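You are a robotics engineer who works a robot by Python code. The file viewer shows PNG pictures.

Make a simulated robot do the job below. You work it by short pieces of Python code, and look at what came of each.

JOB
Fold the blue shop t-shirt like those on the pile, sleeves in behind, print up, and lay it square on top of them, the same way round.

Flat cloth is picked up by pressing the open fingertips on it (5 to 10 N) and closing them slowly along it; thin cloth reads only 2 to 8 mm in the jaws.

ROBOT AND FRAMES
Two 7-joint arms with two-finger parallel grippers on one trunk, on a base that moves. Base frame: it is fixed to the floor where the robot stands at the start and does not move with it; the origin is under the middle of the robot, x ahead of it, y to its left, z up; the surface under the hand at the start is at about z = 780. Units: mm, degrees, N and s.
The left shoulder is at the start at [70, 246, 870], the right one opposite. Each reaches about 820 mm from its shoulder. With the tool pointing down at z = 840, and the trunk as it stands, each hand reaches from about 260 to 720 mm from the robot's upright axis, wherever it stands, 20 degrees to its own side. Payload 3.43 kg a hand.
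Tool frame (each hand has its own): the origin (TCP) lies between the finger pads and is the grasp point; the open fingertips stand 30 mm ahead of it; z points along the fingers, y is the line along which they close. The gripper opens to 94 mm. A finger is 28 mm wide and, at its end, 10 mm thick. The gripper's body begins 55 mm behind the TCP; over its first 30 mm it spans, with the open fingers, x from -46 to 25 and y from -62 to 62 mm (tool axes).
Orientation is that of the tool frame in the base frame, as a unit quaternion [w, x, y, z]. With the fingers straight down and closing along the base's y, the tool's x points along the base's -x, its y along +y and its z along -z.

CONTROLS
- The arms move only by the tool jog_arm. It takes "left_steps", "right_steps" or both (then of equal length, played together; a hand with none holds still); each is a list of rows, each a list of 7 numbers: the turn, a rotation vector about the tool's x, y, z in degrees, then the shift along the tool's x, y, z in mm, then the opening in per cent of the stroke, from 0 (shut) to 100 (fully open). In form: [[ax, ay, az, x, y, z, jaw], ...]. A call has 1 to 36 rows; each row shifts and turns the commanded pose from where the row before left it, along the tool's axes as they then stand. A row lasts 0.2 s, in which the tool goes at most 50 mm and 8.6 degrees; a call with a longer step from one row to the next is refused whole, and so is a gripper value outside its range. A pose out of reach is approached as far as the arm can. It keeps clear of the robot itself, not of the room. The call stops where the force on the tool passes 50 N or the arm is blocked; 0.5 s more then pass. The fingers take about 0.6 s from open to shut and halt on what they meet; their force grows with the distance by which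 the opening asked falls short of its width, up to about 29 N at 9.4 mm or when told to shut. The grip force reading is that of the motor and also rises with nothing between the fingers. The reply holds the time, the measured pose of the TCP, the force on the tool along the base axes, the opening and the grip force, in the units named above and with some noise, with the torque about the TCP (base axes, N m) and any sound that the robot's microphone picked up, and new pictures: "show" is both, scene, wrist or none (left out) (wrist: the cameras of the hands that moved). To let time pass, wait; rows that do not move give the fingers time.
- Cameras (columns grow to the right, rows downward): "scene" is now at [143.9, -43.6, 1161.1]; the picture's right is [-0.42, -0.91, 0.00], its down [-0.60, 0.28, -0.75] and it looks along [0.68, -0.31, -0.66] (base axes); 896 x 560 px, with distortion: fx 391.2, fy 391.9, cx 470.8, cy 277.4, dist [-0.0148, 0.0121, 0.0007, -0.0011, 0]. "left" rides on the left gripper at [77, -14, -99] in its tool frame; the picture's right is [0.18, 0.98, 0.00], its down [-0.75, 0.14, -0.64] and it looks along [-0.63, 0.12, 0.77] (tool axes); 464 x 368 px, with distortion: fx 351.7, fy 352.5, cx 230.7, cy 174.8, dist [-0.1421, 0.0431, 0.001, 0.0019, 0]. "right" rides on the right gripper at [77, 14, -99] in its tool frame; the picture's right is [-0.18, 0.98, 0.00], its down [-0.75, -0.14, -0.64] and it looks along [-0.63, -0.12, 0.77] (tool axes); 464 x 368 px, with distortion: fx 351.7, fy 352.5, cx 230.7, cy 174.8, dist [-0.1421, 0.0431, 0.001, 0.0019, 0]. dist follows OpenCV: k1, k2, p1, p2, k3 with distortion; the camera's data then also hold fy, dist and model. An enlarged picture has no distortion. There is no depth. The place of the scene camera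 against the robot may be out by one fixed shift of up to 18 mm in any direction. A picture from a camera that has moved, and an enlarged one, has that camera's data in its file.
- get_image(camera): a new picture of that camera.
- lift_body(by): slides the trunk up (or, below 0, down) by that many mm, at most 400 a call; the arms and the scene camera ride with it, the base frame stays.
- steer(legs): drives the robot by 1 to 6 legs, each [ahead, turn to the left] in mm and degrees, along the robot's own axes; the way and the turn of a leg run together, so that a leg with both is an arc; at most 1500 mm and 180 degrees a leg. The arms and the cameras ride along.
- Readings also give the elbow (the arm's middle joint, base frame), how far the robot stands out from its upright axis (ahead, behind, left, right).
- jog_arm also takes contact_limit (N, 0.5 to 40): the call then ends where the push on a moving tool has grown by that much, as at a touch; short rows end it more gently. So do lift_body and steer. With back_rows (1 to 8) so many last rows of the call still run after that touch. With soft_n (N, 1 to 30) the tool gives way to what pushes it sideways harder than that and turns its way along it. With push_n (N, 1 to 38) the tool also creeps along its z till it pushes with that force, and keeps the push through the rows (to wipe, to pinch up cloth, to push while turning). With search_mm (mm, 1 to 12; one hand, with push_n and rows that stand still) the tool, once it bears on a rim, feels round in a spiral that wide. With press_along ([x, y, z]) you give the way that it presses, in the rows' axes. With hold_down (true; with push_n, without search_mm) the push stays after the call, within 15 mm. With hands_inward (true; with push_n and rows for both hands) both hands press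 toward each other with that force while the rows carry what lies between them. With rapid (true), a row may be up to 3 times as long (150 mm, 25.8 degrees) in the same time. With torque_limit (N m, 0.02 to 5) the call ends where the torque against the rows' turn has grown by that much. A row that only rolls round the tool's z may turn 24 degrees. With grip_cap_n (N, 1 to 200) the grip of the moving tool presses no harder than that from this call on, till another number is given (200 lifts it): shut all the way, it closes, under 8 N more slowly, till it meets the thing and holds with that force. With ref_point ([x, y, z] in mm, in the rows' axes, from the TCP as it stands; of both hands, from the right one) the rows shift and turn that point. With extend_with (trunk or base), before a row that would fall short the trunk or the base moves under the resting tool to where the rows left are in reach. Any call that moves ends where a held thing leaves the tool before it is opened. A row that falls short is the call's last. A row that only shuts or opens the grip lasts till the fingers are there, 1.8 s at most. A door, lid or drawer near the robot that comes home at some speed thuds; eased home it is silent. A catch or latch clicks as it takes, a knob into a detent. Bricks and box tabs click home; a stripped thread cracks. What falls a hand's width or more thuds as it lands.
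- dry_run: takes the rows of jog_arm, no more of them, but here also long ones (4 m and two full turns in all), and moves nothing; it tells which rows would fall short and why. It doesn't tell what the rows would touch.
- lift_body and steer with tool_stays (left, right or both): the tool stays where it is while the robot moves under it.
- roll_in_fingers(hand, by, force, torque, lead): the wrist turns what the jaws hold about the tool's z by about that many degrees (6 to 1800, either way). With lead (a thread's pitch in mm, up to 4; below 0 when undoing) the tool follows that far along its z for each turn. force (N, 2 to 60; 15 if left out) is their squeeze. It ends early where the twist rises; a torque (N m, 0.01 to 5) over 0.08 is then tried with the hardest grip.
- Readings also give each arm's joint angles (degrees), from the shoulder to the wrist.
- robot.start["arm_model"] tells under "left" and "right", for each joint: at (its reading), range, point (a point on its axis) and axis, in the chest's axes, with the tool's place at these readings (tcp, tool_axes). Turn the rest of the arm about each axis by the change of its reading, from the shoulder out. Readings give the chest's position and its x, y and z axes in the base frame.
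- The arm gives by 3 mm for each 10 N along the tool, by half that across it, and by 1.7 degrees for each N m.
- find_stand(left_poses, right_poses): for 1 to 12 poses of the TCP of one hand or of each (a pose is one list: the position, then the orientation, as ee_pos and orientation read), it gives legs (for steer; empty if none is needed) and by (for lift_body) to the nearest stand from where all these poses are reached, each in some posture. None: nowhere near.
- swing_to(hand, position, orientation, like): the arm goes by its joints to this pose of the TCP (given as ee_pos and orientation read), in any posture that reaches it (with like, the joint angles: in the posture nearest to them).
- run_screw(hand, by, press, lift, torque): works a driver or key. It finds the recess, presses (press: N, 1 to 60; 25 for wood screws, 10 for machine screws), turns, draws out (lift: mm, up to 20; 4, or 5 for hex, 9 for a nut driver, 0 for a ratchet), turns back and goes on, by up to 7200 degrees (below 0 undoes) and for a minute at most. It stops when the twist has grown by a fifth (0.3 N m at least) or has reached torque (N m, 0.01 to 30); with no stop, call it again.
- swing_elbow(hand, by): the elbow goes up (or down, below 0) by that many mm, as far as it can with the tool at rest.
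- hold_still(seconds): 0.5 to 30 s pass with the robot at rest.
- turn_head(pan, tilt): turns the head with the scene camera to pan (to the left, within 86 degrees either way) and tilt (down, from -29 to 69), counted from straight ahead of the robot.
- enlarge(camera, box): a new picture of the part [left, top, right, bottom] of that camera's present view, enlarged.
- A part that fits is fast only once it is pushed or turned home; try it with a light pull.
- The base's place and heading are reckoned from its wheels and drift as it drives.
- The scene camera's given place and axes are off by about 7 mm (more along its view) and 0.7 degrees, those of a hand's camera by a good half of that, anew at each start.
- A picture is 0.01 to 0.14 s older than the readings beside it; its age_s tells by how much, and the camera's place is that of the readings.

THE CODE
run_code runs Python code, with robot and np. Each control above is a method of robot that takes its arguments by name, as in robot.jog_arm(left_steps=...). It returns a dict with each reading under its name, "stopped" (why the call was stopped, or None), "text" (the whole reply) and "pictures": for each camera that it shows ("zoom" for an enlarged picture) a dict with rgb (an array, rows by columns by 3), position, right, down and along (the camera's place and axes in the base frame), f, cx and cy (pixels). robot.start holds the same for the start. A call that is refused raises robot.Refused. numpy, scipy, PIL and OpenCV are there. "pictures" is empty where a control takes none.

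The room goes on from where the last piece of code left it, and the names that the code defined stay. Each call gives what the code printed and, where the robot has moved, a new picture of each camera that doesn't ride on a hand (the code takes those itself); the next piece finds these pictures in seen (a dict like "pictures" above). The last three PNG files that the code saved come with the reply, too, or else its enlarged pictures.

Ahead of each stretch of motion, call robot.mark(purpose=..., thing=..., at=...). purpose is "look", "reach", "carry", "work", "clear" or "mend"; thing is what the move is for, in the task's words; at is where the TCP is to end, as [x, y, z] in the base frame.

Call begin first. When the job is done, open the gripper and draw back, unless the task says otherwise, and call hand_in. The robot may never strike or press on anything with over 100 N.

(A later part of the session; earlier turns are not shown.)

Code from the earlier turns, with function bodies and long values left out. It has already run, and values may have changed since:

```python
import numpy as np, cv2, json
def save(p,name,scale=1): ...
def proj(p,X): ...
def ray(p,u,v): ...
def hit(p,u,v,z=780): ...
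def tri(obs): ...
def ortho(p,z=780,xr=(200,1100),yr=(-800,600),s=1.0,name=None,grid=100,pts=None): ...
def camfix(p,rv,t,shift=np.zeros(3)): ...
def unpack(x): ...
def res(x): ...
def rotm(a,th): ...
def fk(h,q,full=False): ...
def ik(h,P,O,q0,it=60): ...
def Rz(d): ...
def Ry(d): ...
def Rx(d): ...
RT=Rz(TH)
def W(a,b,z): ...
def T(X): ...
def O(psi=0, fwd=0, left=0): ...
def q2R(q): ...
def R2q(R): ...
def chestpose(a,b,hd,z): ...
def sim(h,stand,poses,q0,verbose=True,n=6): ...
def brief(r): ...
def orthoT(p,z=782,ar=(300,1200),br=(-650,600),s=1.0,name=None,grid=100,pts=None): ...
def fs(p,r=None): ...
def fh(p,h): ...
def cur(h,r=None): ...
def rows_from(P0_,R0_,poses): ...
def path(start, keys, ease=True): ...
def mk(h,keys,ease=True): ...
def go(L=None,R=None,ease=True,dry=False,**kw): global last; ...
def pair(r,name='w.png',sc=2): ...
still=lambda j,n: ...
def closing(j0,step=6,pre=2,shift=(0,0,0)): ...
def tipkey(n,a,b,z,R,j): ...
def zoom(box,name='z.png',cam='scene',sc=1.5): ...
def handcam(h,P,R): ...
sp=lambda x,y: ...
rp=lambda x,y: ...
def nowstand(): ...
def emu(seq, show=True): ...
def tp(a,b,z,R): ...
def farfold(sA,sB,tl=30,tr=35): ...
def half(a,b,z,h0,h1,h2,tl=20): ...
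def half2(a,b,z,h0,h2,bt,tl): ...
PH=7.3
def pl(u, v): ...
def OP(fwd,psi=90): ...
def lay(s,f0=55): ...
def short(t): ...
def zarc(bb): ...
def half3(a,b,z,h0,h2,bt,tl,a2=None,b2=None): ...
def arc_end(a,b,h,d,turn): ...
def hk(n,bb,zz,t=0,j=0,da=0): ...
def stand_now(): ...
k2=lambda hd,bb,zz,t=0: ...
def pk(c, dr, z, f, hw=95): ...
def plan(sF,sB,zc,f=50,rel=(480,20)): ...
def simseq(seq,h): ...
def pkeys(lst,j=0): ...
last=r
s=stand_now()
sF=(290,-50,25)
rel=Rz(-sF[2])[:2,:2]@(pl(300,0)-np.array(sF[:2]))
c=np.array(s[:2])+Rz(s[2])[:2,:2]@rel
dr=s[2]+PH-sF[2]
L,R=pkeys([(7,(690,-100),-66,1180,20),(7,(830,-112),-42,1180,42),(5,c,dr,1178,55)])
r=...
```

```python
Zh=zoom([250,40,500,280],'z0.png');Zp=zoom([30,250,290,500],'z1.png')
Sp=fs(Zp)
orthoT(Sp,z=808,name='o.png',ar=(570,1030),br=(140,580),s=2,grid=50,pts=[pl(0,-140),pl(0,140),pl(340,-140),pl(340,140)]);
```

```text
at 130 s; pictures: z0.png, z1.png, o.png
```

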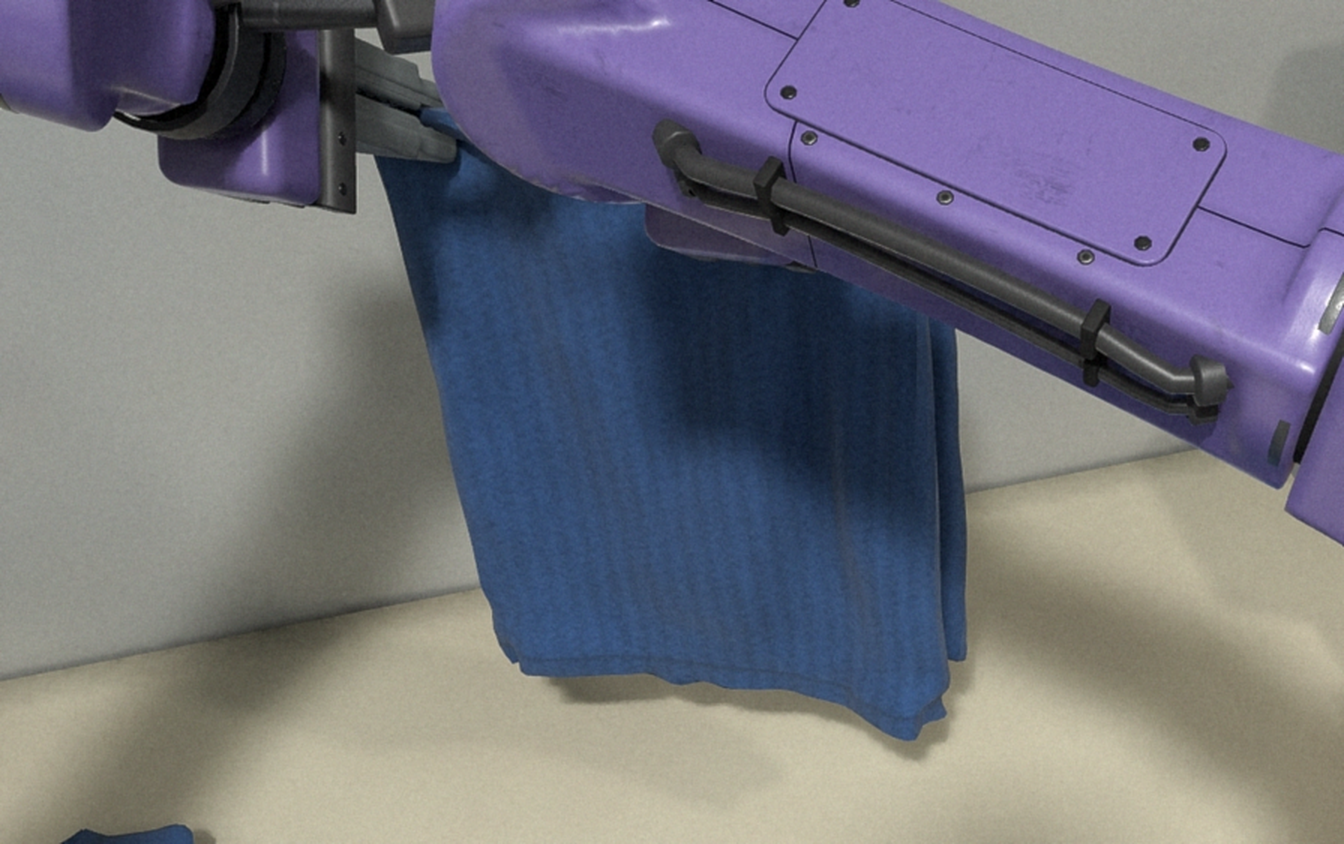

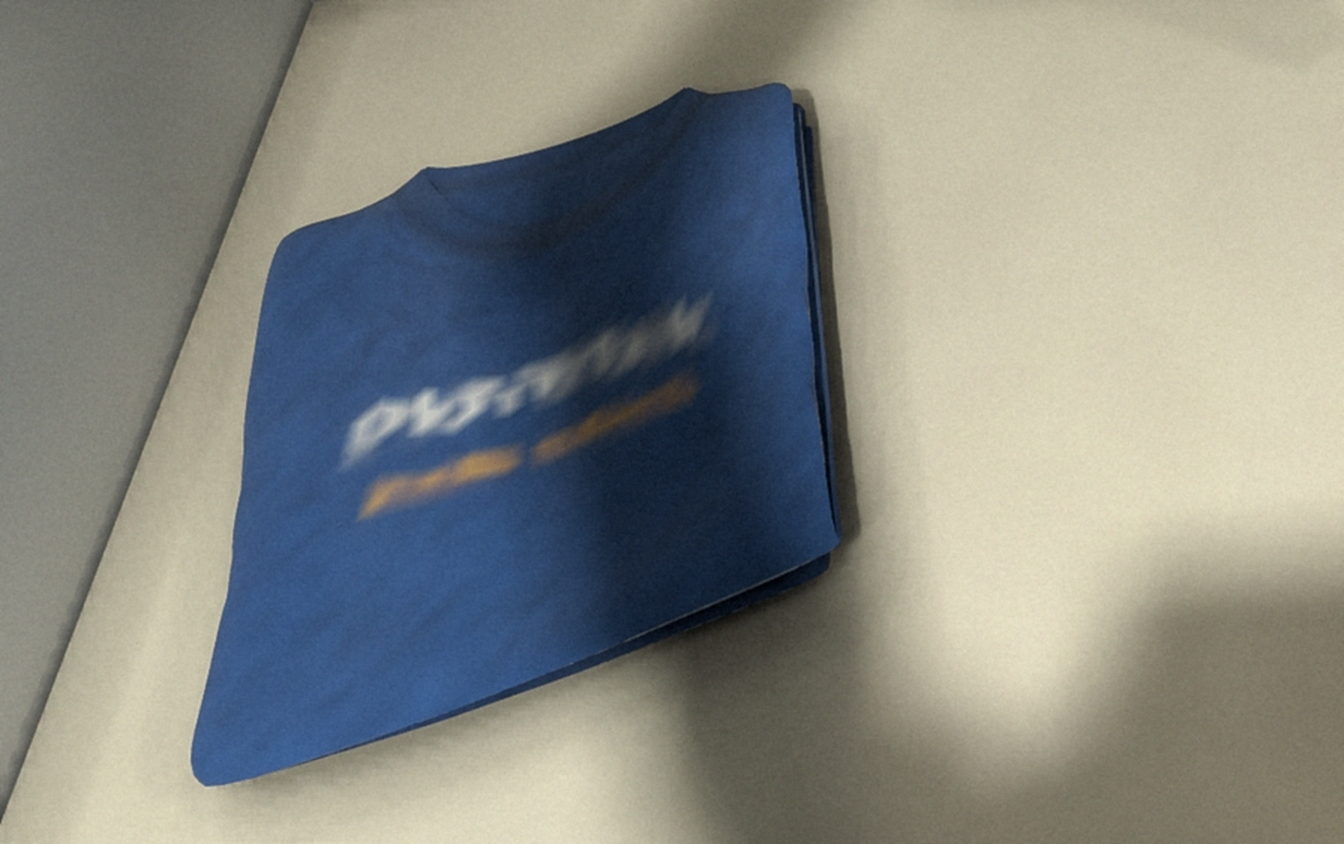

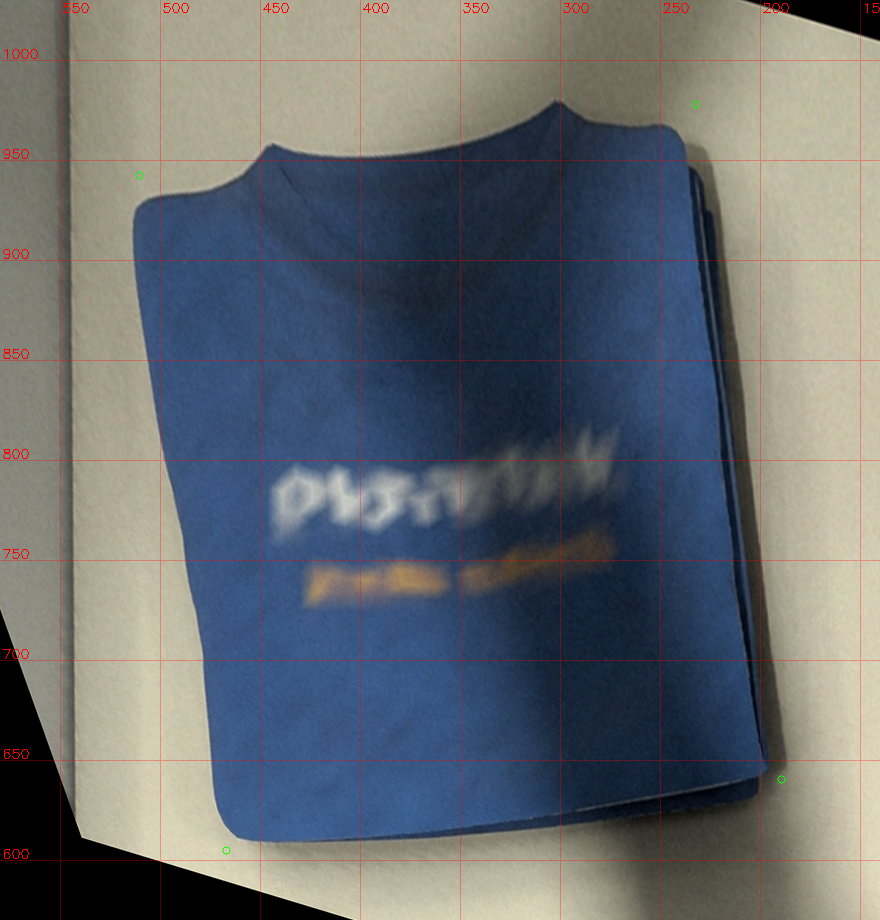

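```python
def tips(h):
    P,R=cur(h);return T(P+30*R[:,2])
tl_,tr_=tips('left'),tips('right');mid=(tl_+tr_)/2;nrm=Rz(dr)@np.array([1.,0,0]);lat=Rz(dr)@np.array([0,1.,0]);print(tl_,tr_)
Zf=fs(Zh)
for n,(u,v) in dict(hemL=(520,675),hemM=(700,685),hemR=(910,740),hemRR=(946,710),shR=(965,660),sideL=(455,480),sideR=(940,480),sideR2=(962,480)).items():
    o,d=ray(Zf,u/1.5,v/1.5);o=T(o);d=RT.T@d;out=[]
    for off in(-20,0,20):
        X=o+d*((mid-o)@nrm+off)/(d@nrm);out.append((round((X-mid)@lat),round(X[2]-mid[2])))
    print(n,out)
```

```text
[ 990.18914543  -17.54684268 1179.07686486] [ 895.82414109 -182.50638566 1179.81581146]
hemL [(137, -331), (154, -355), (170, -378)]
hemM [(14, -312), (26, -334), (37, -357)]
hemR [(-117, -328), (-110, -351), (-103, -374)]
hemRR [(-141, -297), (-135, -319), (-129, -340)]
shR [(-153, -254), (-147, -274), (-142, -294)]
sideL [(131, -182), (147, -199), (163, -217)]
sideR [(-143, -134), (-137, -150), (-131, -166)]
sideR2 [(-154, -132), (-149, -148), (-143, -164)]
at 130 s; pictures: none, as the robot has not moved
```

```python
def pl(u,v): return np.array([624.,335.5])+Rz(PH)[:2,:2]@np.array([u,v])
LAY=[(358,1165,55),(358,1122,55),(295,1105,55),(215,1052,56),(138,980,57),(76,912,59),(38,862,61),(18,828,62),(-40,845,62)]
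def layseq(sF,sB,isw):
    return [((sF if i<isw else sB),*pk(pl(u,0),PH,z,f,94)) for i,(u,z,f) in enumerate(LAY)]
def swing_model(h,q,dz):
    q=np.array(q,float);P,R=fk(h,q);z0=fk(h,q,True)[2][3][2]
    for _ in range(400):
        p,o,pts,axs=fk(h,q,True)
        if pts[3][2]-z0>=dz: break
        J=np.vstack([np.cross(axs,p-pts).T,200*axs.T]);n=np.linalg.svd(J)[2][-1]
        dzq=np.array([np.cross(axs[i],pts[3]-pts[i])[2] if i<3 else 0 for i in range(7)])@n
        if abs(dzq)<5: break
        q=ik(h,P,R,q+np.sign(dzq)*n*1.0)[0]
    return q
sF=(290,-50,25,1195)
for dz in (0,100):
    q=swing_model('left',last['left_joint angles'],dz);print(dz,q.round(0))
    for k_ in layseq(sF,sF,99): q=sim('left',k_[0],[k_[1]],q)
print(short(emu(layseq(sF,sF,99),False)))
```

```text
0 [110.  38.  77.  70.  75.  48. -82.]
left [ 943.  471. 1182.] err 0 0 q [103.  23.  81.  44.  85.  48. -98.] elb [ 460.  396. 1251.] d 601
left [ 943.  471. 1139.] err 0 0 q [ 99.  25.  81.  47.  83.  43. -94.] elb [ 456.  404. 1234.] d 596
left [ 880.  463. 1122.] err 0 0 q [104.  41.  75.  74.  71.  40. -75.] elb [ 391.  453. 1243.] d 535
left [ 801.  453. 1069.] err 0 0 q [103.  57.  71.  97.  51.  37. -56.] elb [ 316.  484. 1225.] d 458
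left [724. 443. 996.] err 0 0 q [ 93.  70.  70. 113.  28.  33. -40.] elb [ 251.  494. 1193.] d 397
left [662. 435. 927.] err 0 0 q [ 78.  78.  73. 119.  -2.  29. -17.] elb [ 206.  489. 1169.] d 370
left [624. 430. 877.] err 0 0 q [ 64.  80.  75. 119. -32.  29.   6.] elb [ 190.  485. 1155.] d 371
left [604. 428. 842.] err 0 0 q [ 57.  79.  76. 116. -49.  31.  19.] elb [ 190.  483. 1145.] d 382
left [546. 420. 859.] err 0 0 q [ 55.  91.  74. 125. -58.  32.  24.] elb [ 142.  472. 1174.] d 341
100 [135.  20.  26.  70. 142.  22. -98.]
left [ 943.  471. 1182.] err 0 0 q [ 118.   14.   35.   44.  143.   33. -109.] elb [ 465.  361. 1308.] d 601
left [ 943.  471. 1139.] err 0 0 q [ 116.   15.   35.   47.  144.   27. -107.] elb [ 467.  368. 1296.] d 596
left [ 880.  463. 1122.] err 0 0 q [130.  21.  24.  74. 144.  12. -95.] elb [ 417.  384. 1349.] d 535
left [ 801.  453. 1069.] err 0 0 q [139.  23.  11.  97. 149.  -9. -88.] elb [ 383.  383. 1380.] d 458
left [724. 443. 996.] err 0 0 q [139.  25.   3. 113. 155. -30. -89.] elb [ 374.  396. 1374.] d 397
left [662. 435. 927.] err 0 0 q [131.  32.  -1. 119. 157. -47. -91.] elb [ 369.  428. 1334.] d 370
left [624. 430. 877.] err 0 0 q [121.  38.  -1. 119. 155. -59. -92.] elb [ 365.  453. 1288.] d 371
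left [604. 428. 842.] err 0 0 q [113.  41.   1. 116. 153. -64. -92.] elb [ 363.  464. 1254.] d 383
left [546. 420. 859.] err 0 0 q [121.  46. -10. 125. 148. -69. -92.] elb [ 329.  472. 1272.] d 341
r:9/the arm would meet the/13.0
at 130 s; pictures: scene
```

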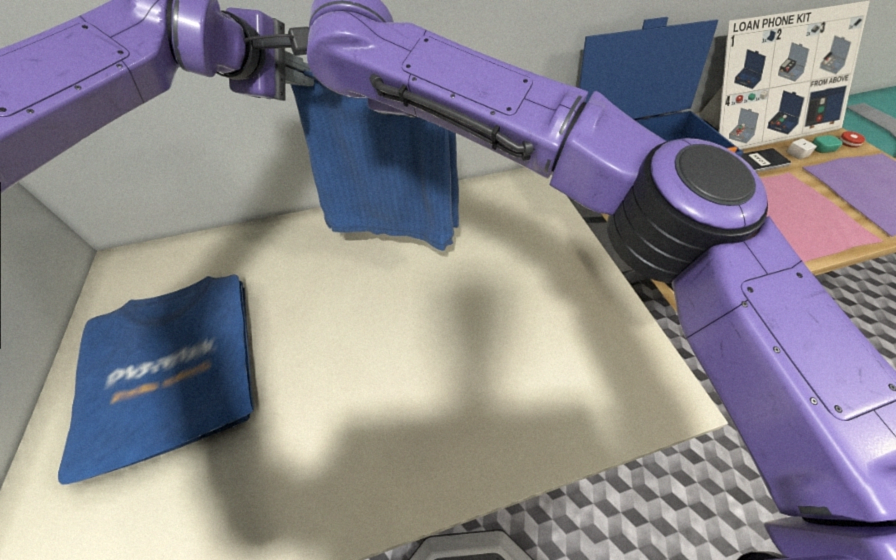

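```python
def swing_model2(h,q,dz):
    q=np.array(q,float);P,R=fk(h,q);z0=fk(h,q,True)[2][3][2];sg=np.sign(dz)
    for _ in range(400):
        p,o,pts,axs=fk(h,q,True)
        if sg*(pts[3][2]-z0)>=abs(dz): break
        J=np.vstack([np.cross(axs,p-pts).T,200*axs.T]);n=np.linalg.svd(J)[2][-1]
        dzq=np.array([np.cross(axs[i],pts[3]-pts[i])[2] if i<3 else 0 for i in range(7)])@n
        if abs(dzq)<5: break
        q=ik(h,P,R,q+sg*np.sign(dzq)*n*1.0)[0]
    return q
def elbs(q,seq,h='left'):
    out=[]
    for k_ in seq:
        q=sim(h,k_[0],[k_[1 if h=='left' else 2]],q,verbose=False);c,Rc=chestpose(*k_[0]);out.append((int(T(c+Rc@fk(h,q,True)[2][3])[1]),int(q[5])))
    return out
for sF in ((290,-50,25,1195),(305,-65,24,1195)):
    print(sF,short(emu(layseq(sF,sF,99),False)))
    for dz in (0,40,70,85,-100,-160):
        q=swing_model2('left',last['left_joint angles'],dz) if dz else np.array(last['left_joint angles']);print(dz,elbs(q,layseq(sF,sF,99)))
    sB=(*arc_end(*sF[:3],-120,0)[:2],sF[2],sF[3])
    for isw in (4,5):
        sq=layseq(sF,sB,isw);sq.insert(isw,(sB,*sq[isw-1][1:]))
        print('rev',isw,short(emu(sq,False)),elbs(np.array(last['left_joint angles']),sq))
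```

```text
(290, -50, 25, 1195) r:9/the arm would meet the/13.0
0 [(395, 47), (403, 42), (452, 39), (484, 36), (493, 33), (489, 28), (484, 28), (483, 31), (472, 31)]
40 [(388, 41), (395, 36), (435, 28), (467, 24), (491, 28), (491, 28), (488, 30), (487, 33), (472, 31)]
70 [(379, 37), (386, 31), (412, 18), (336, -18), (330, -41), (365, -59), (401, -71), (420, -76), (434, -83)]
85 [(372, 35), (379, 29), (398, 14), (363, -12), (357, -36), (391, -54), (421, -66), (436, -72), (448, -79)]
-100 [(386, 64), (391, 60), (440, 64), (469, 60), (476, 47), (471, 32), (462, 24), (455, 22), (473, 32)]
-160 [(370, 70), (373, 67), (414, 73), (448, 68), (464, 51), (466, 33), (462, 24), (455, 22), (473, 32)]
rev 4 r:5/joint 2 at its end (1 /5.0 [(395, 47), (403, 42), (452, 39), (484, 36), (385, 31), (424, 22), (435, 20), (429, 18), (420, 16), (424, 18)]
rev 5 OK [(395, 47), (403, 42), (452, 39), (484, 36), (493, 33), (422, 20), (435, 20), (430, 18), (422, 16), (426, 18)]
(305, -65, 24, 1195) r:1, 2, 8, 9/the arm would meet the/12.0
0 [(401, 47), (407, 42), (448, 40), (474, 36), (478, 31), (471, 25), (468, 25), (467, 29), (452, 29)]
40 [(392, 40), (398, 35), (432, 28), (461, 24), (478, 27), (473, 25), (470, 26), (470, 31), (449, 27)]
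70 [(382, 35), (388, 30), (409, 18), (338, -18), (338, -40), (375, -58), (408, -69), (424, -75), (435, -81)]
85 [(374, 33), (380, 27), (395, 14), (365, -12), (364, -35), (398, -53), (427, -64), (441, -69), (449, -75)]
-100 [(391, 66), (395, 62), (436, 65), (461, 58), (466, 42), (461, 26), (456, 22), (451, 22), (464, 36)]
-160 [(374, 73), (376, 69), (414, 73), (446, 65), (459, 45), (460, 27), (456, 22), (451, 22), (464, 36)]
rev 4 r:1, 2, 5, 6, 8, 9, 10/the arm would meet the/12.0 [(401, 47), (407, 42), (448, 40), (474, 36), (385, 31), (418, 22), (425, 18), (419, 15), (409, 13), (411, 15)]
rev 5 r:1, 2, 8, 9, 10/the arm would meet the/12.0 [(401, 47), (407, 42), (448, 40), (474, 36), (478, 31), (417, 20), (426, 18), (420, 15), (410, 13), (412, 15)]
at 130 s; pictures: scene
```

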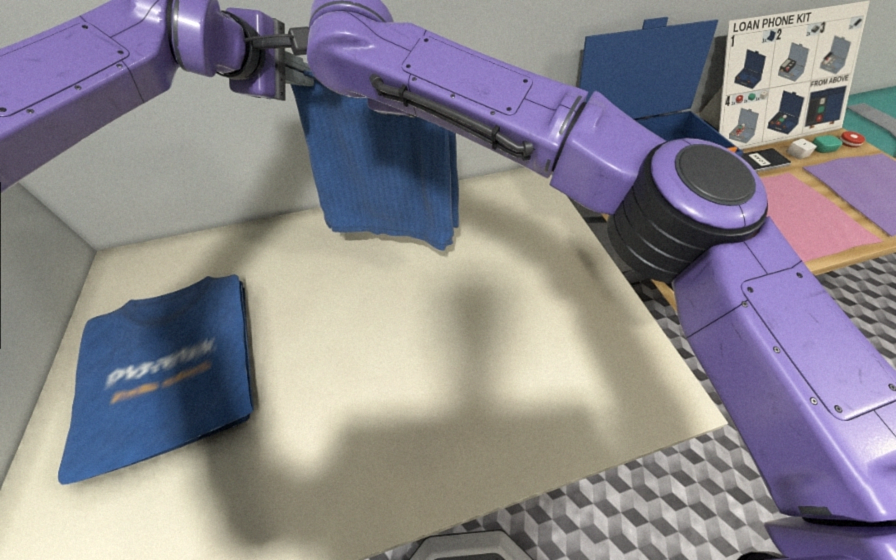

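```python
r=robot.swing_elbow(hand='left',by=85);last=r;brief(r)
sF=(290,-50,25,1195)
print(short(emu(layseq(sF,sF,99),False)),elbs(np.array(last['left_joint angles']),layseq(sF,sF,99)))
```

```text
t 131.2 stopped None
left T [ 969.5   -4.8 1195.4] z [ 0.71 -0.41 -0.58] y [-0.5   0.29 -0.82] F [-1.8, -2.1, 1.6] w 7.2 g 25.3 q [131.0, 26.0, 37.0, 70.0, 121.0, 27.0, -87.0] elb [ 546.  238. 1353.]
right T [ 875.  -169.8 1196.6] z [ 0.71 -0.41 -0.57] y [-0.5   0.28 -0.82] F [2.4, 1.5, -1.0] w 8.0 g 26.5 q [100.0, -5.0, 95.0, 53.0, -106.0, -102.0, 16.0] elb [ 491. -312. 1248.]
base T [189. -48.] -12.2 chest [184.1, -68.1, 1195.1] out [790.0, 270.0, 440.0, 310.0]
r:9/the arm would meet the/16.0 [(374, 35), (380, 29), (401, 15), (358, -13), (351, -37), (385, -55), (416, -67), (431, -73), (444, -80)]
at 132 s; pictures: scene
```

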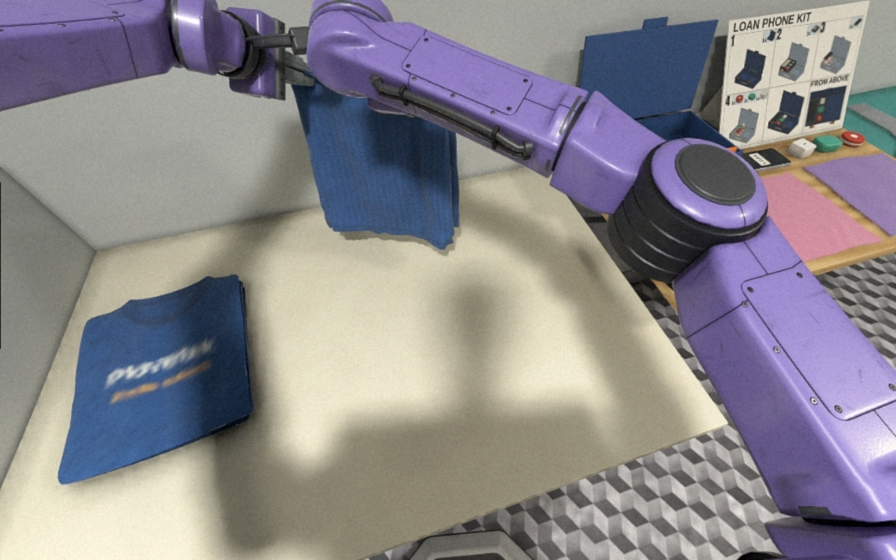

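```python
r=robot.steer(legs=[[100,25],[0,12.5]]);last=r;brief(r)
r=robot.hold_still(seconds=1.5);last=r
Sx=robot.get_image(camera='scene')['pictures']['scene']
orthoT(fs(Sx),z=808,name='o.png',ar=(570,1130),br=(100,600),s=1.8,grid=50,pts=[pl(0,-138),pl(0,138),pl(328,-138),pl(328,138)]);
print(tips('left'),tips('right'))
```

```text
t 135.1 stopped None
left T [ 880.6  459.8 1195.6] z [ 0.81  0.11 -0.58] y [-0.57 -0.08 -0.82] F [0.2, -2.0, 1.2] w 7.2 g 25.1 q [131.0, 26.0, 37.0, 70.0, 120.0, 27.0, -87.0] elb [ 396.  397. 1353.]
right T [ 905.6  272.2 1196.3] z [ 0.81  0.11 -0.57] y [-0.57 -0.08 -0.82] F [1.2, 2.4, -1.3] w 8.0 g 26.1 q [99.0, -5.0, 97.0, 53.0, -107.0, -102.0, 16.0] elb [ 687.  -73. 1245.]
base T [289. -48.] 25.2 chest [282.2, -77.2, 1195.6] out [790.0, 270.0, 440.0, 310.0]
[ 904.84986708  462.94619434 1178.52212787] [ 929.86825675  275.19935292 1179.22865579]
at 137 s; pictures: scene, o.png
```

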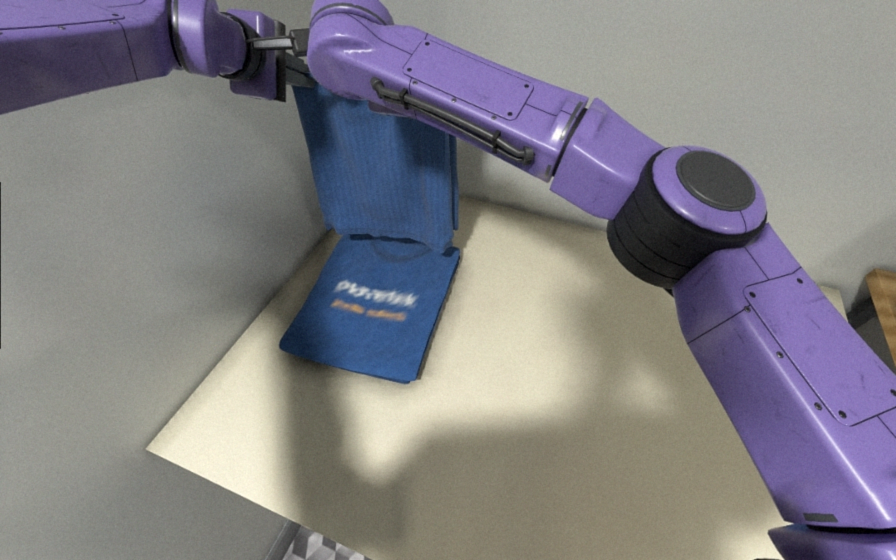

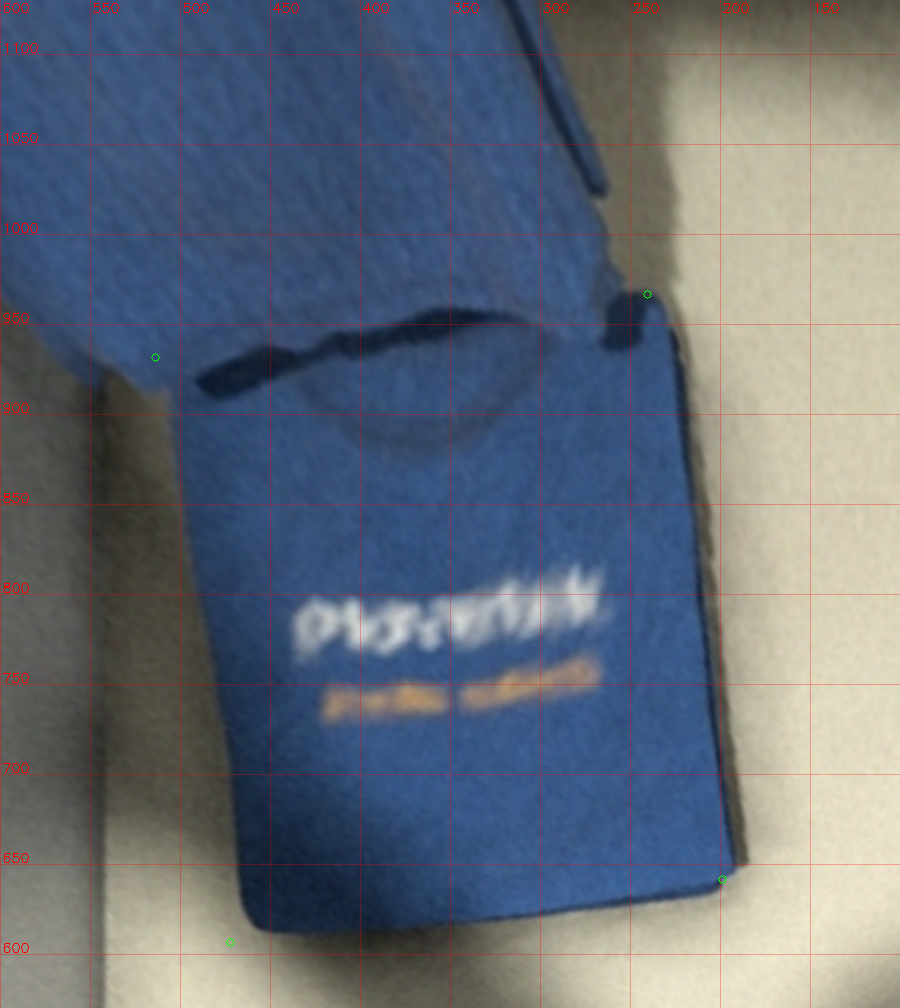

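```python
PH=6.7
def pl(u,v): return np.array([628.,329.])+Rz(PH)[:2,:2]@np.array([u,v])
def lk(lst,v=-3,hw=93):
    L=[];R=[]
    for it in lst:
        n,u,z,f=it[:4];j=it[4] if len(it)>4 else 0
        l,r_=pk(pl(u,v),PH,z,f,hw);L.append((n,l[0],l[1],j));R.append((n,r_[0],r_[1],j))
    return L,R
L,R=lk([(5,346,1168,55),(4,350,1128,55)])
if 'every row' in go(L,R,dry=True)['text']:
    r=go(L,R);zoom([270,150,500,390],'z0.png')
```

```text
left 9 rows; max turn 0.2, max step 16.4
right 9 rows; max turn 0.2, max step 15.4
every row is in reach
left 9 rows; max turn 0.2, max step 16.4
right 9 rows; max turn 0.2, max step 15.4
t 139.7 stopped None
left T [ 940.9  455.8 1144.9] z [ 0.82  0.1  -0.57] y [-0.57 -0.06 -0.82] F [-0.6, -0.8, 1.2] w 7.2 g 25.4 q [114.0, 18.0, 46.0, 50.0, 122.0, 29.0, -96.0] elb [ 457.  380. 1291.]
right T [ 962.3  271.7 1144.8] z [ 0.81  0.09 -0.57] y [-0.57 -0.07 -0.82] F [1.3, 1.9, -0.7] w 8.0 g 25.7 q [95.0, -10.0, 93.0, 36.0, -114.0, -87.0, 6.0] elb [ 674.  -52. 1223.]
base T [289. -48.] 25.2 chest [282.2, -77.7, 1195.3] out [840.0, 270.0, 400.0, 310.0]
["left joints allow a turn about the tool's z of: [80.0, -280.0]", "right joints allow a turn about the tool's z of: [170.0, -180.0]"]
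at 140 s; pictures: scene, z0.png
```

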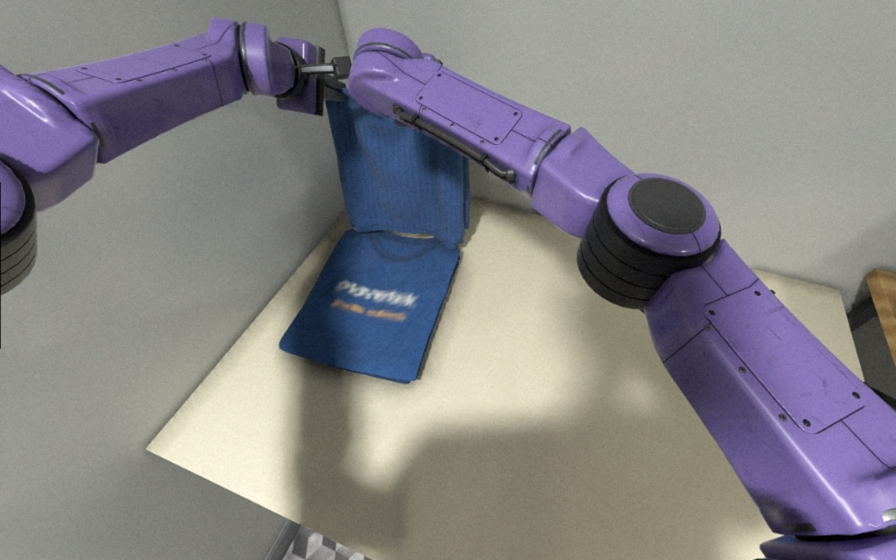

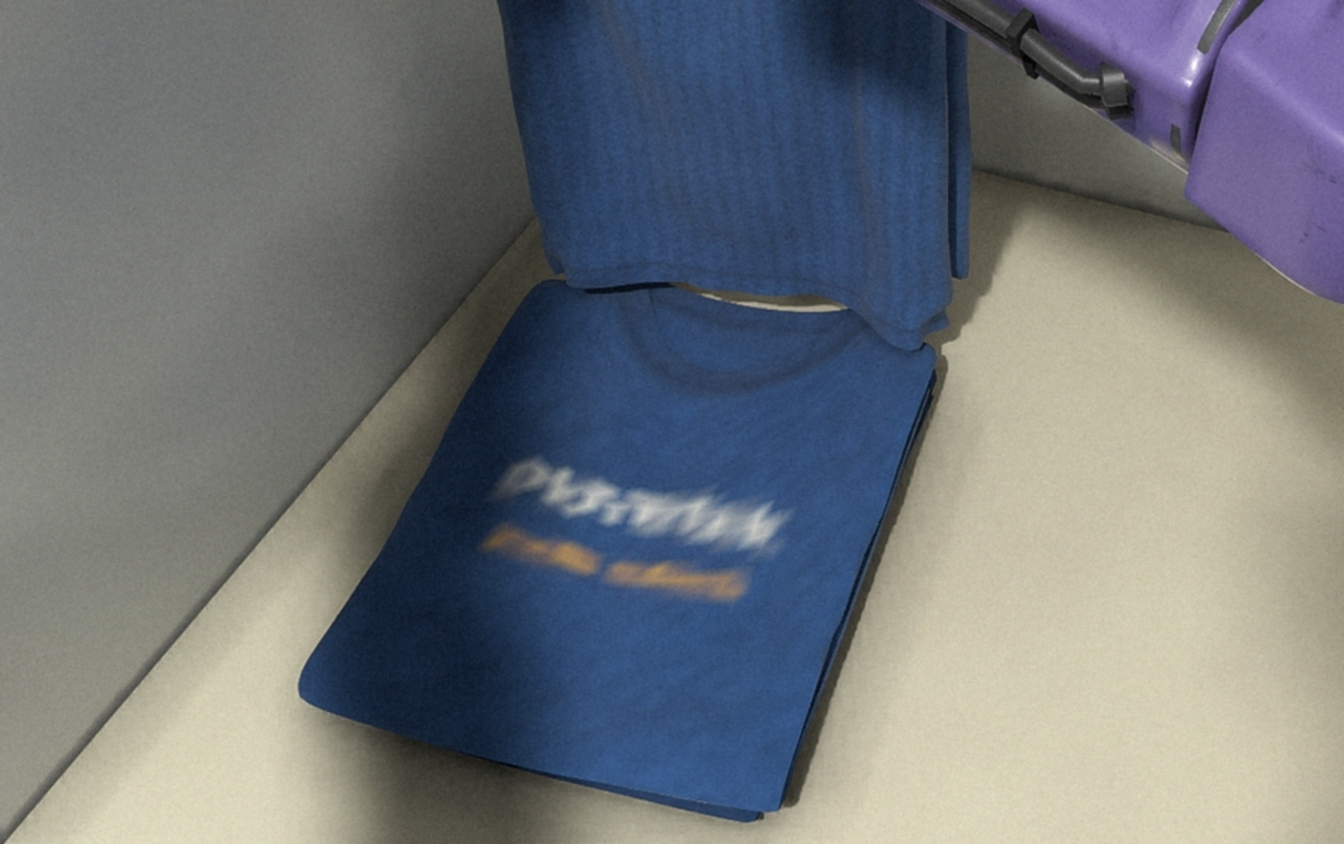

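```python
Zn=fs(robot.enlarge(camera='scene',box=[270,150,500,390])['pictures']['zoom'])
def relcam(p,mid_,dr_):
    M=(RT@Rz(dr_)).T;q=dict(p);q['position']=M@(np.array(p['position'])-RT@mid_)
    for kk in('right','down','along'): q[kk]=M@np.array(p[kk])
    return q
mid2=(tips('left')+tips('right'))/2
c1_=relcam(Zf,mid,dr);c2_=relcam(Zn,mid2,PH)
for n,a,b in (('hemL',(522,673),(570,286)),('hemR',(910,740),(912,349)),('hemRR',(946,710),(948,323)),('shR',(962,660),(964,279)),('notch',(845,703),(846,305))):
    X,e=tri([(c1_,a[0]/1.5,a[1]/1.5),(c2_,b[0]/1.5,b[1]/1.5)]);print(n,X.round(0),np.round(e,1))
    o,d=ray(c2_,b[0]/1.5,b[1]/1.5);print('   ',[(off,(o+d*(off-o[0])/d[0])[1:].round(0).tolist()) for off in(-40,-20,0)])
print(mid2)
```

```text
hemL [-119.   55. -218.] [1.2 1.2]
    [(-40, [113.0, -309.0]), (-20, [128.0, -332.0]), (0, [142.0, -354.0])]
hemR [  93.  -78. -459.] [0.5 0.5]
    [(-40, [-120.0, -309.0]), (-20, [-114.0, -331.0]), (0, [-108.0, -354.0])]
hemRR [  43. -122. -367.] [1.1 1.1]
    [(-40, [-144.0, -279.0]), (-20, [-139.0, -300.0]), (0, [-133.0, -322.0])]
shR [  10. -142. -287.] [1.8 1.8]
    [(-40, [-155.0, -239.0]), (-20, [-149.0, -259.0]), (0, [-144.0, -279.0])]
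notch [ 164.   -1. -505.] [3.5 3.5]
    [(-40, [-79.0, -279.0]), (-20, [-71.0, -301.0]), (0, [-63.0, -323.0])]
[ 976.03484648  366.5655126  1127.68038857]
at 140 s; pictures: 250_zoom.png
```

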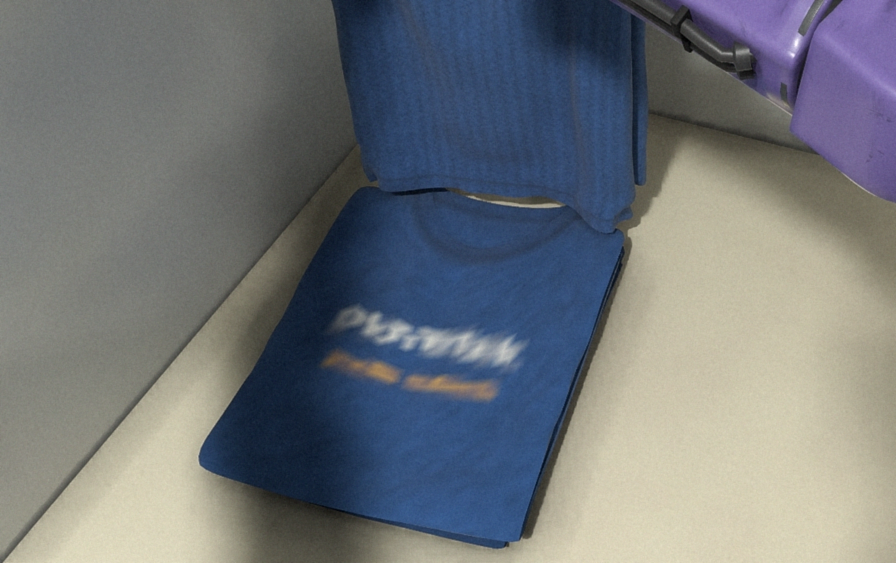

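```python
L,R=lk([(2,338,1116,55),(3,296,1094,55),(5,222,1046,56)])
if 'every row' in go(L,R,dry=True)['text']:
    r=go(L,R,show='wrist');pair(r);zoom([250,150,500,390],'z0.png')
```

```text
left 10 rows; max turn 0.2, max step 18.7
right 10 rows; max turn 0.2, max step 18.7
every row is in reach
left 10 rows; max turn 0.2, max step 18.7
right 10 rows; max turn 0.2, max step 18.7
t 142.9 stopped None
left T [ 813.4  441.4 1062.6] z [ 0.82  0.09 -0.56] y [-0.56 -0.07 -0.83] F [0.0, -2.1, 1.4] w 7.2 g 24.8 q [138.0, 14.0, 8.0, 95.0, 132.0, -13.0, -62.0] elb [ 408.  354. 1385.]
right T [ 834.7  256.7 1062.6] z [ 0.82  0.1  -0.56] y [-0.55 -0.06 -0.83] F [1.7, 2.2, -0.8] w 8.0 g 25.4 q [88.0, 1.0, 88.0, 76.0, -112.0, -111.0, 40.0] elb [ 708.  -97. 1182.]
base T [289. -48.] 25.2 chest [282.5, -77.5, 1195.5] out [720.0, 270.0, 380.0, 310.0]
["left joints allow a turn about the tool's z of: [110.0, -270.0]", "right joints allow a turn about the tool's z of: [160.0, -210.0]"]
at 144 s; pictures: scene, w.png, z0.png
```

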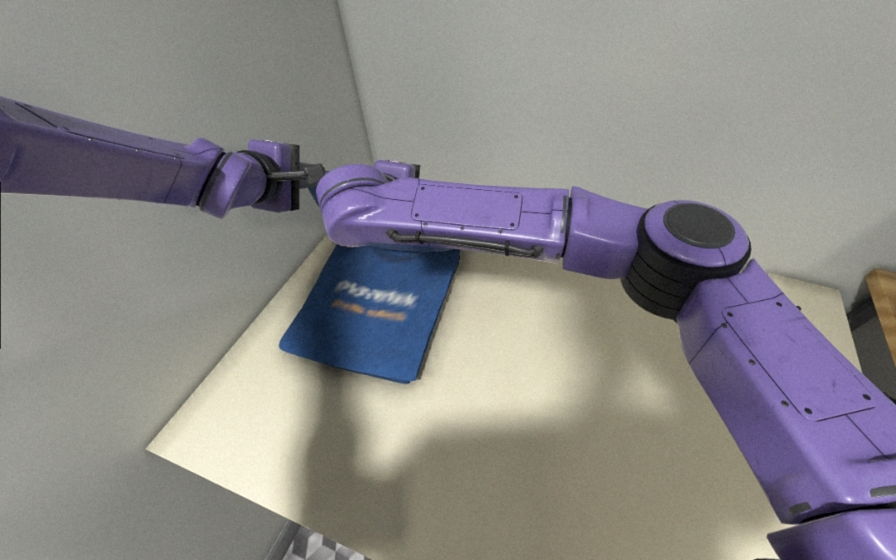

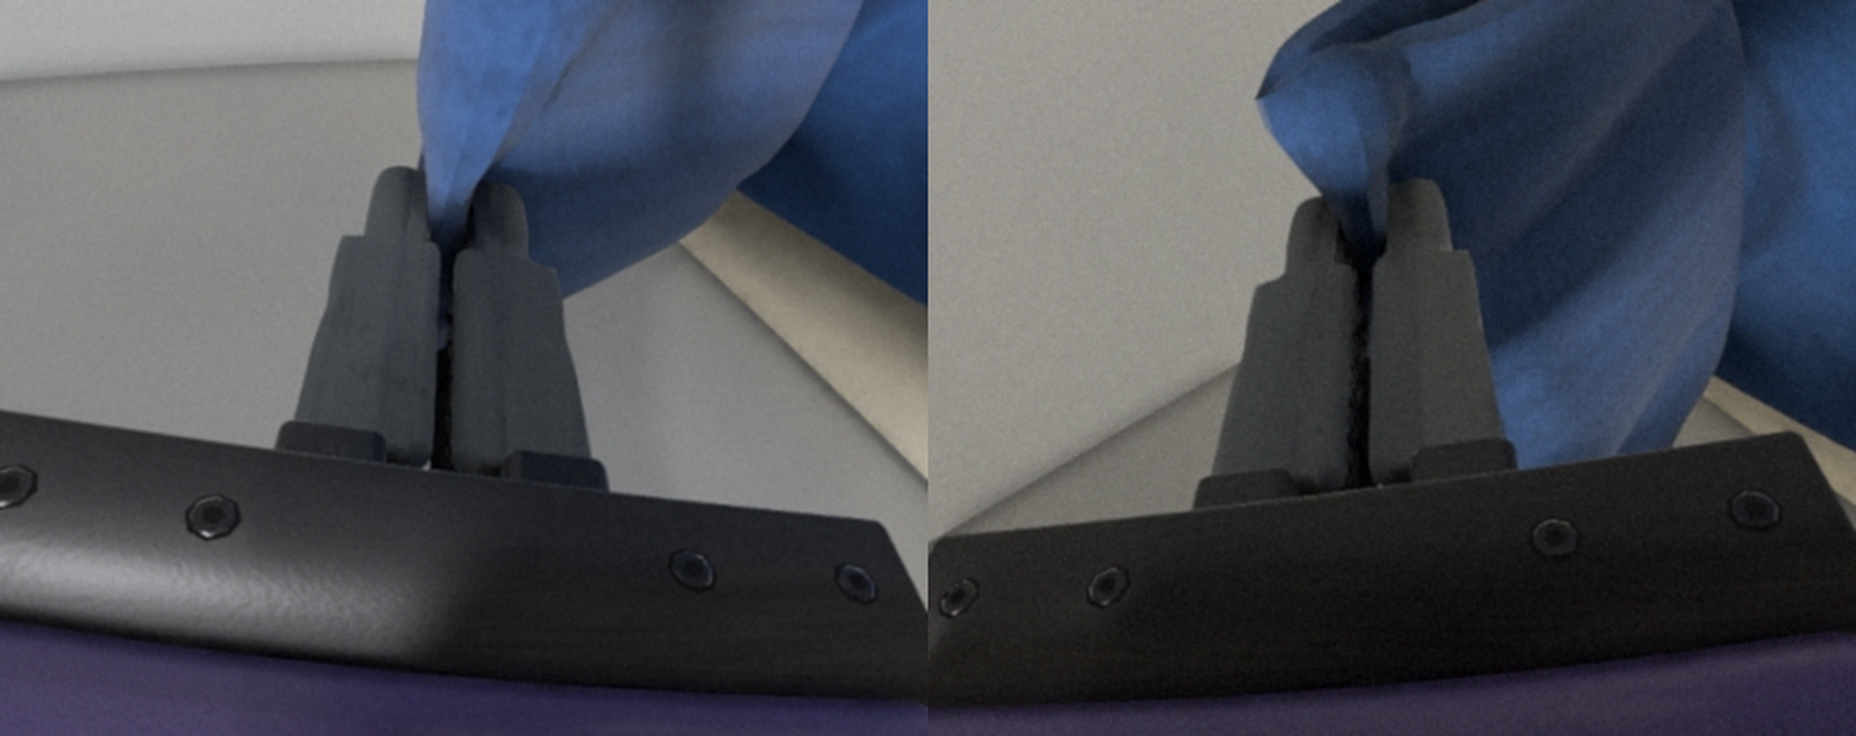

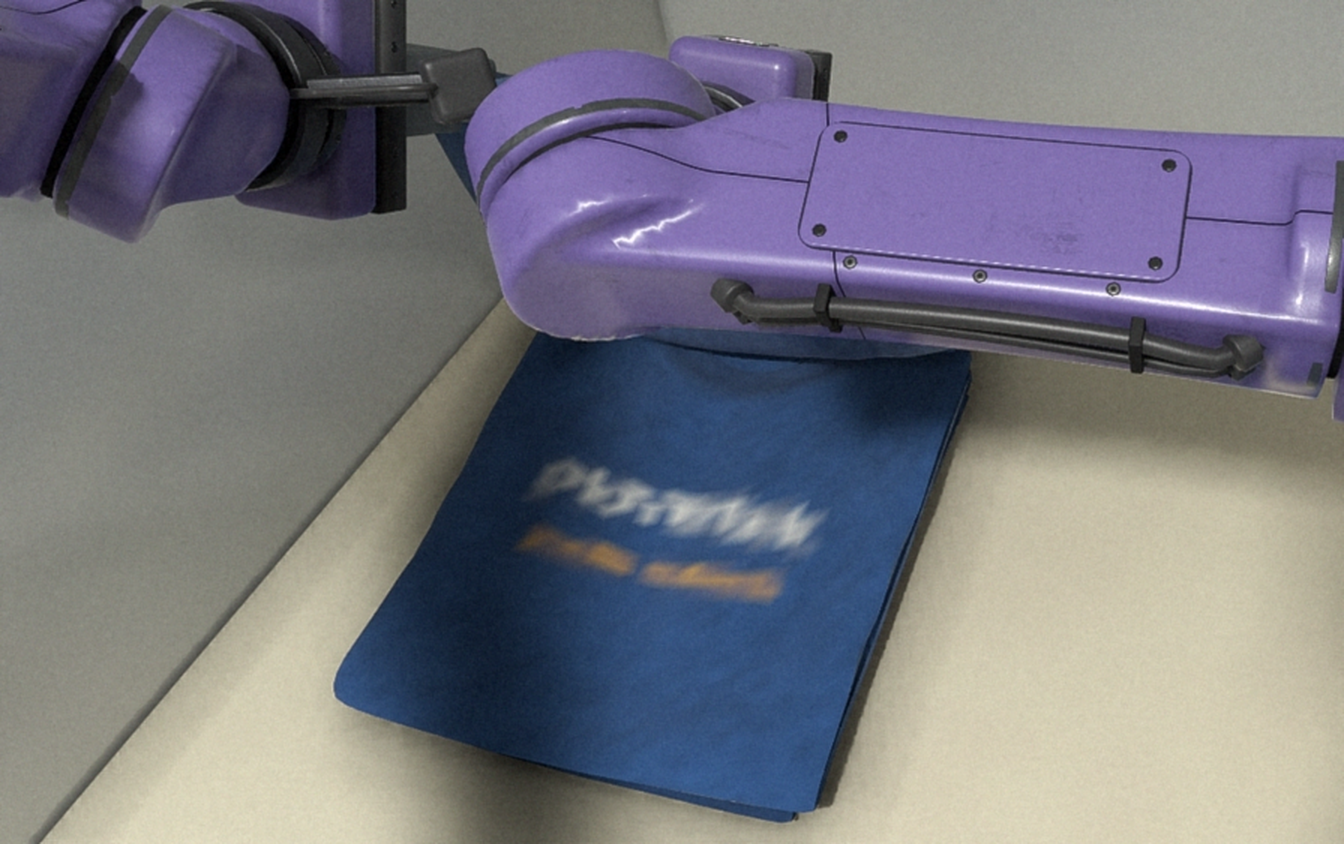

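```python
L,R=lk([(5,145,978,57),(5,84,910,59),(3,52,868,61)])
if 'every row' in go(L,R,dry=True)['text']:
    r=go(L,R,show='both');pair(r);zoom([250,170,500,410],'z0.png')
    orthoT(fs(r['pictures']['scene']),z=820,name='o.png',ar=(570,1080),br=(100,600),s=1.8,grid=50,pts=[pl(0,-138),pl(0,138),pl(326,-138),pl(326,138)]);
```

```text
left 13 rows; max turn 0.7, max step 21.6
right 13 rows; max turn 0.7, max step 21.5
every row is in reach
left 13 rows; max turn 0.7, max step 21.6
right 13 rows; max turn 0.7, max step 21.5
t 146.9 stopped None
left T [643.3 420.6 882.5] z [ 0.87  0.11 -0.48] y [-0.48 -0.06 -0.88] F [0.5, -1.3, 1.2] w 7.2 g 25.3 q [120.0, 20.0, -5.0, 118.0, 163.0, -67.0, -76.0] elb [ 431.  399. 1307.]
right T [664.9 236.4 883.6] z [ 0.87  0.1  -0.49] y [-0.48 -0.06 -0.87] F [1.7, 2.0, -0.5] w 8.0 g 25.4 q [68.0, -11.0, 71.0, 81.0, -115.0, -131.0, 76.0] elb [ 653.  -61. 1084.]
base T [289. -48.] 25.2 chest [282.2, -77.7, 1195.8] out [560.0, 270.0, 410.0, 310.0]
["left joints allow a turn about the tool's z of: [100.0, -320.0]", "right joints allow a turn about the tool's z of: [120.0, -250.0]"]
at 148 s; pictures: scene, w.png, z0.png, o.png
```

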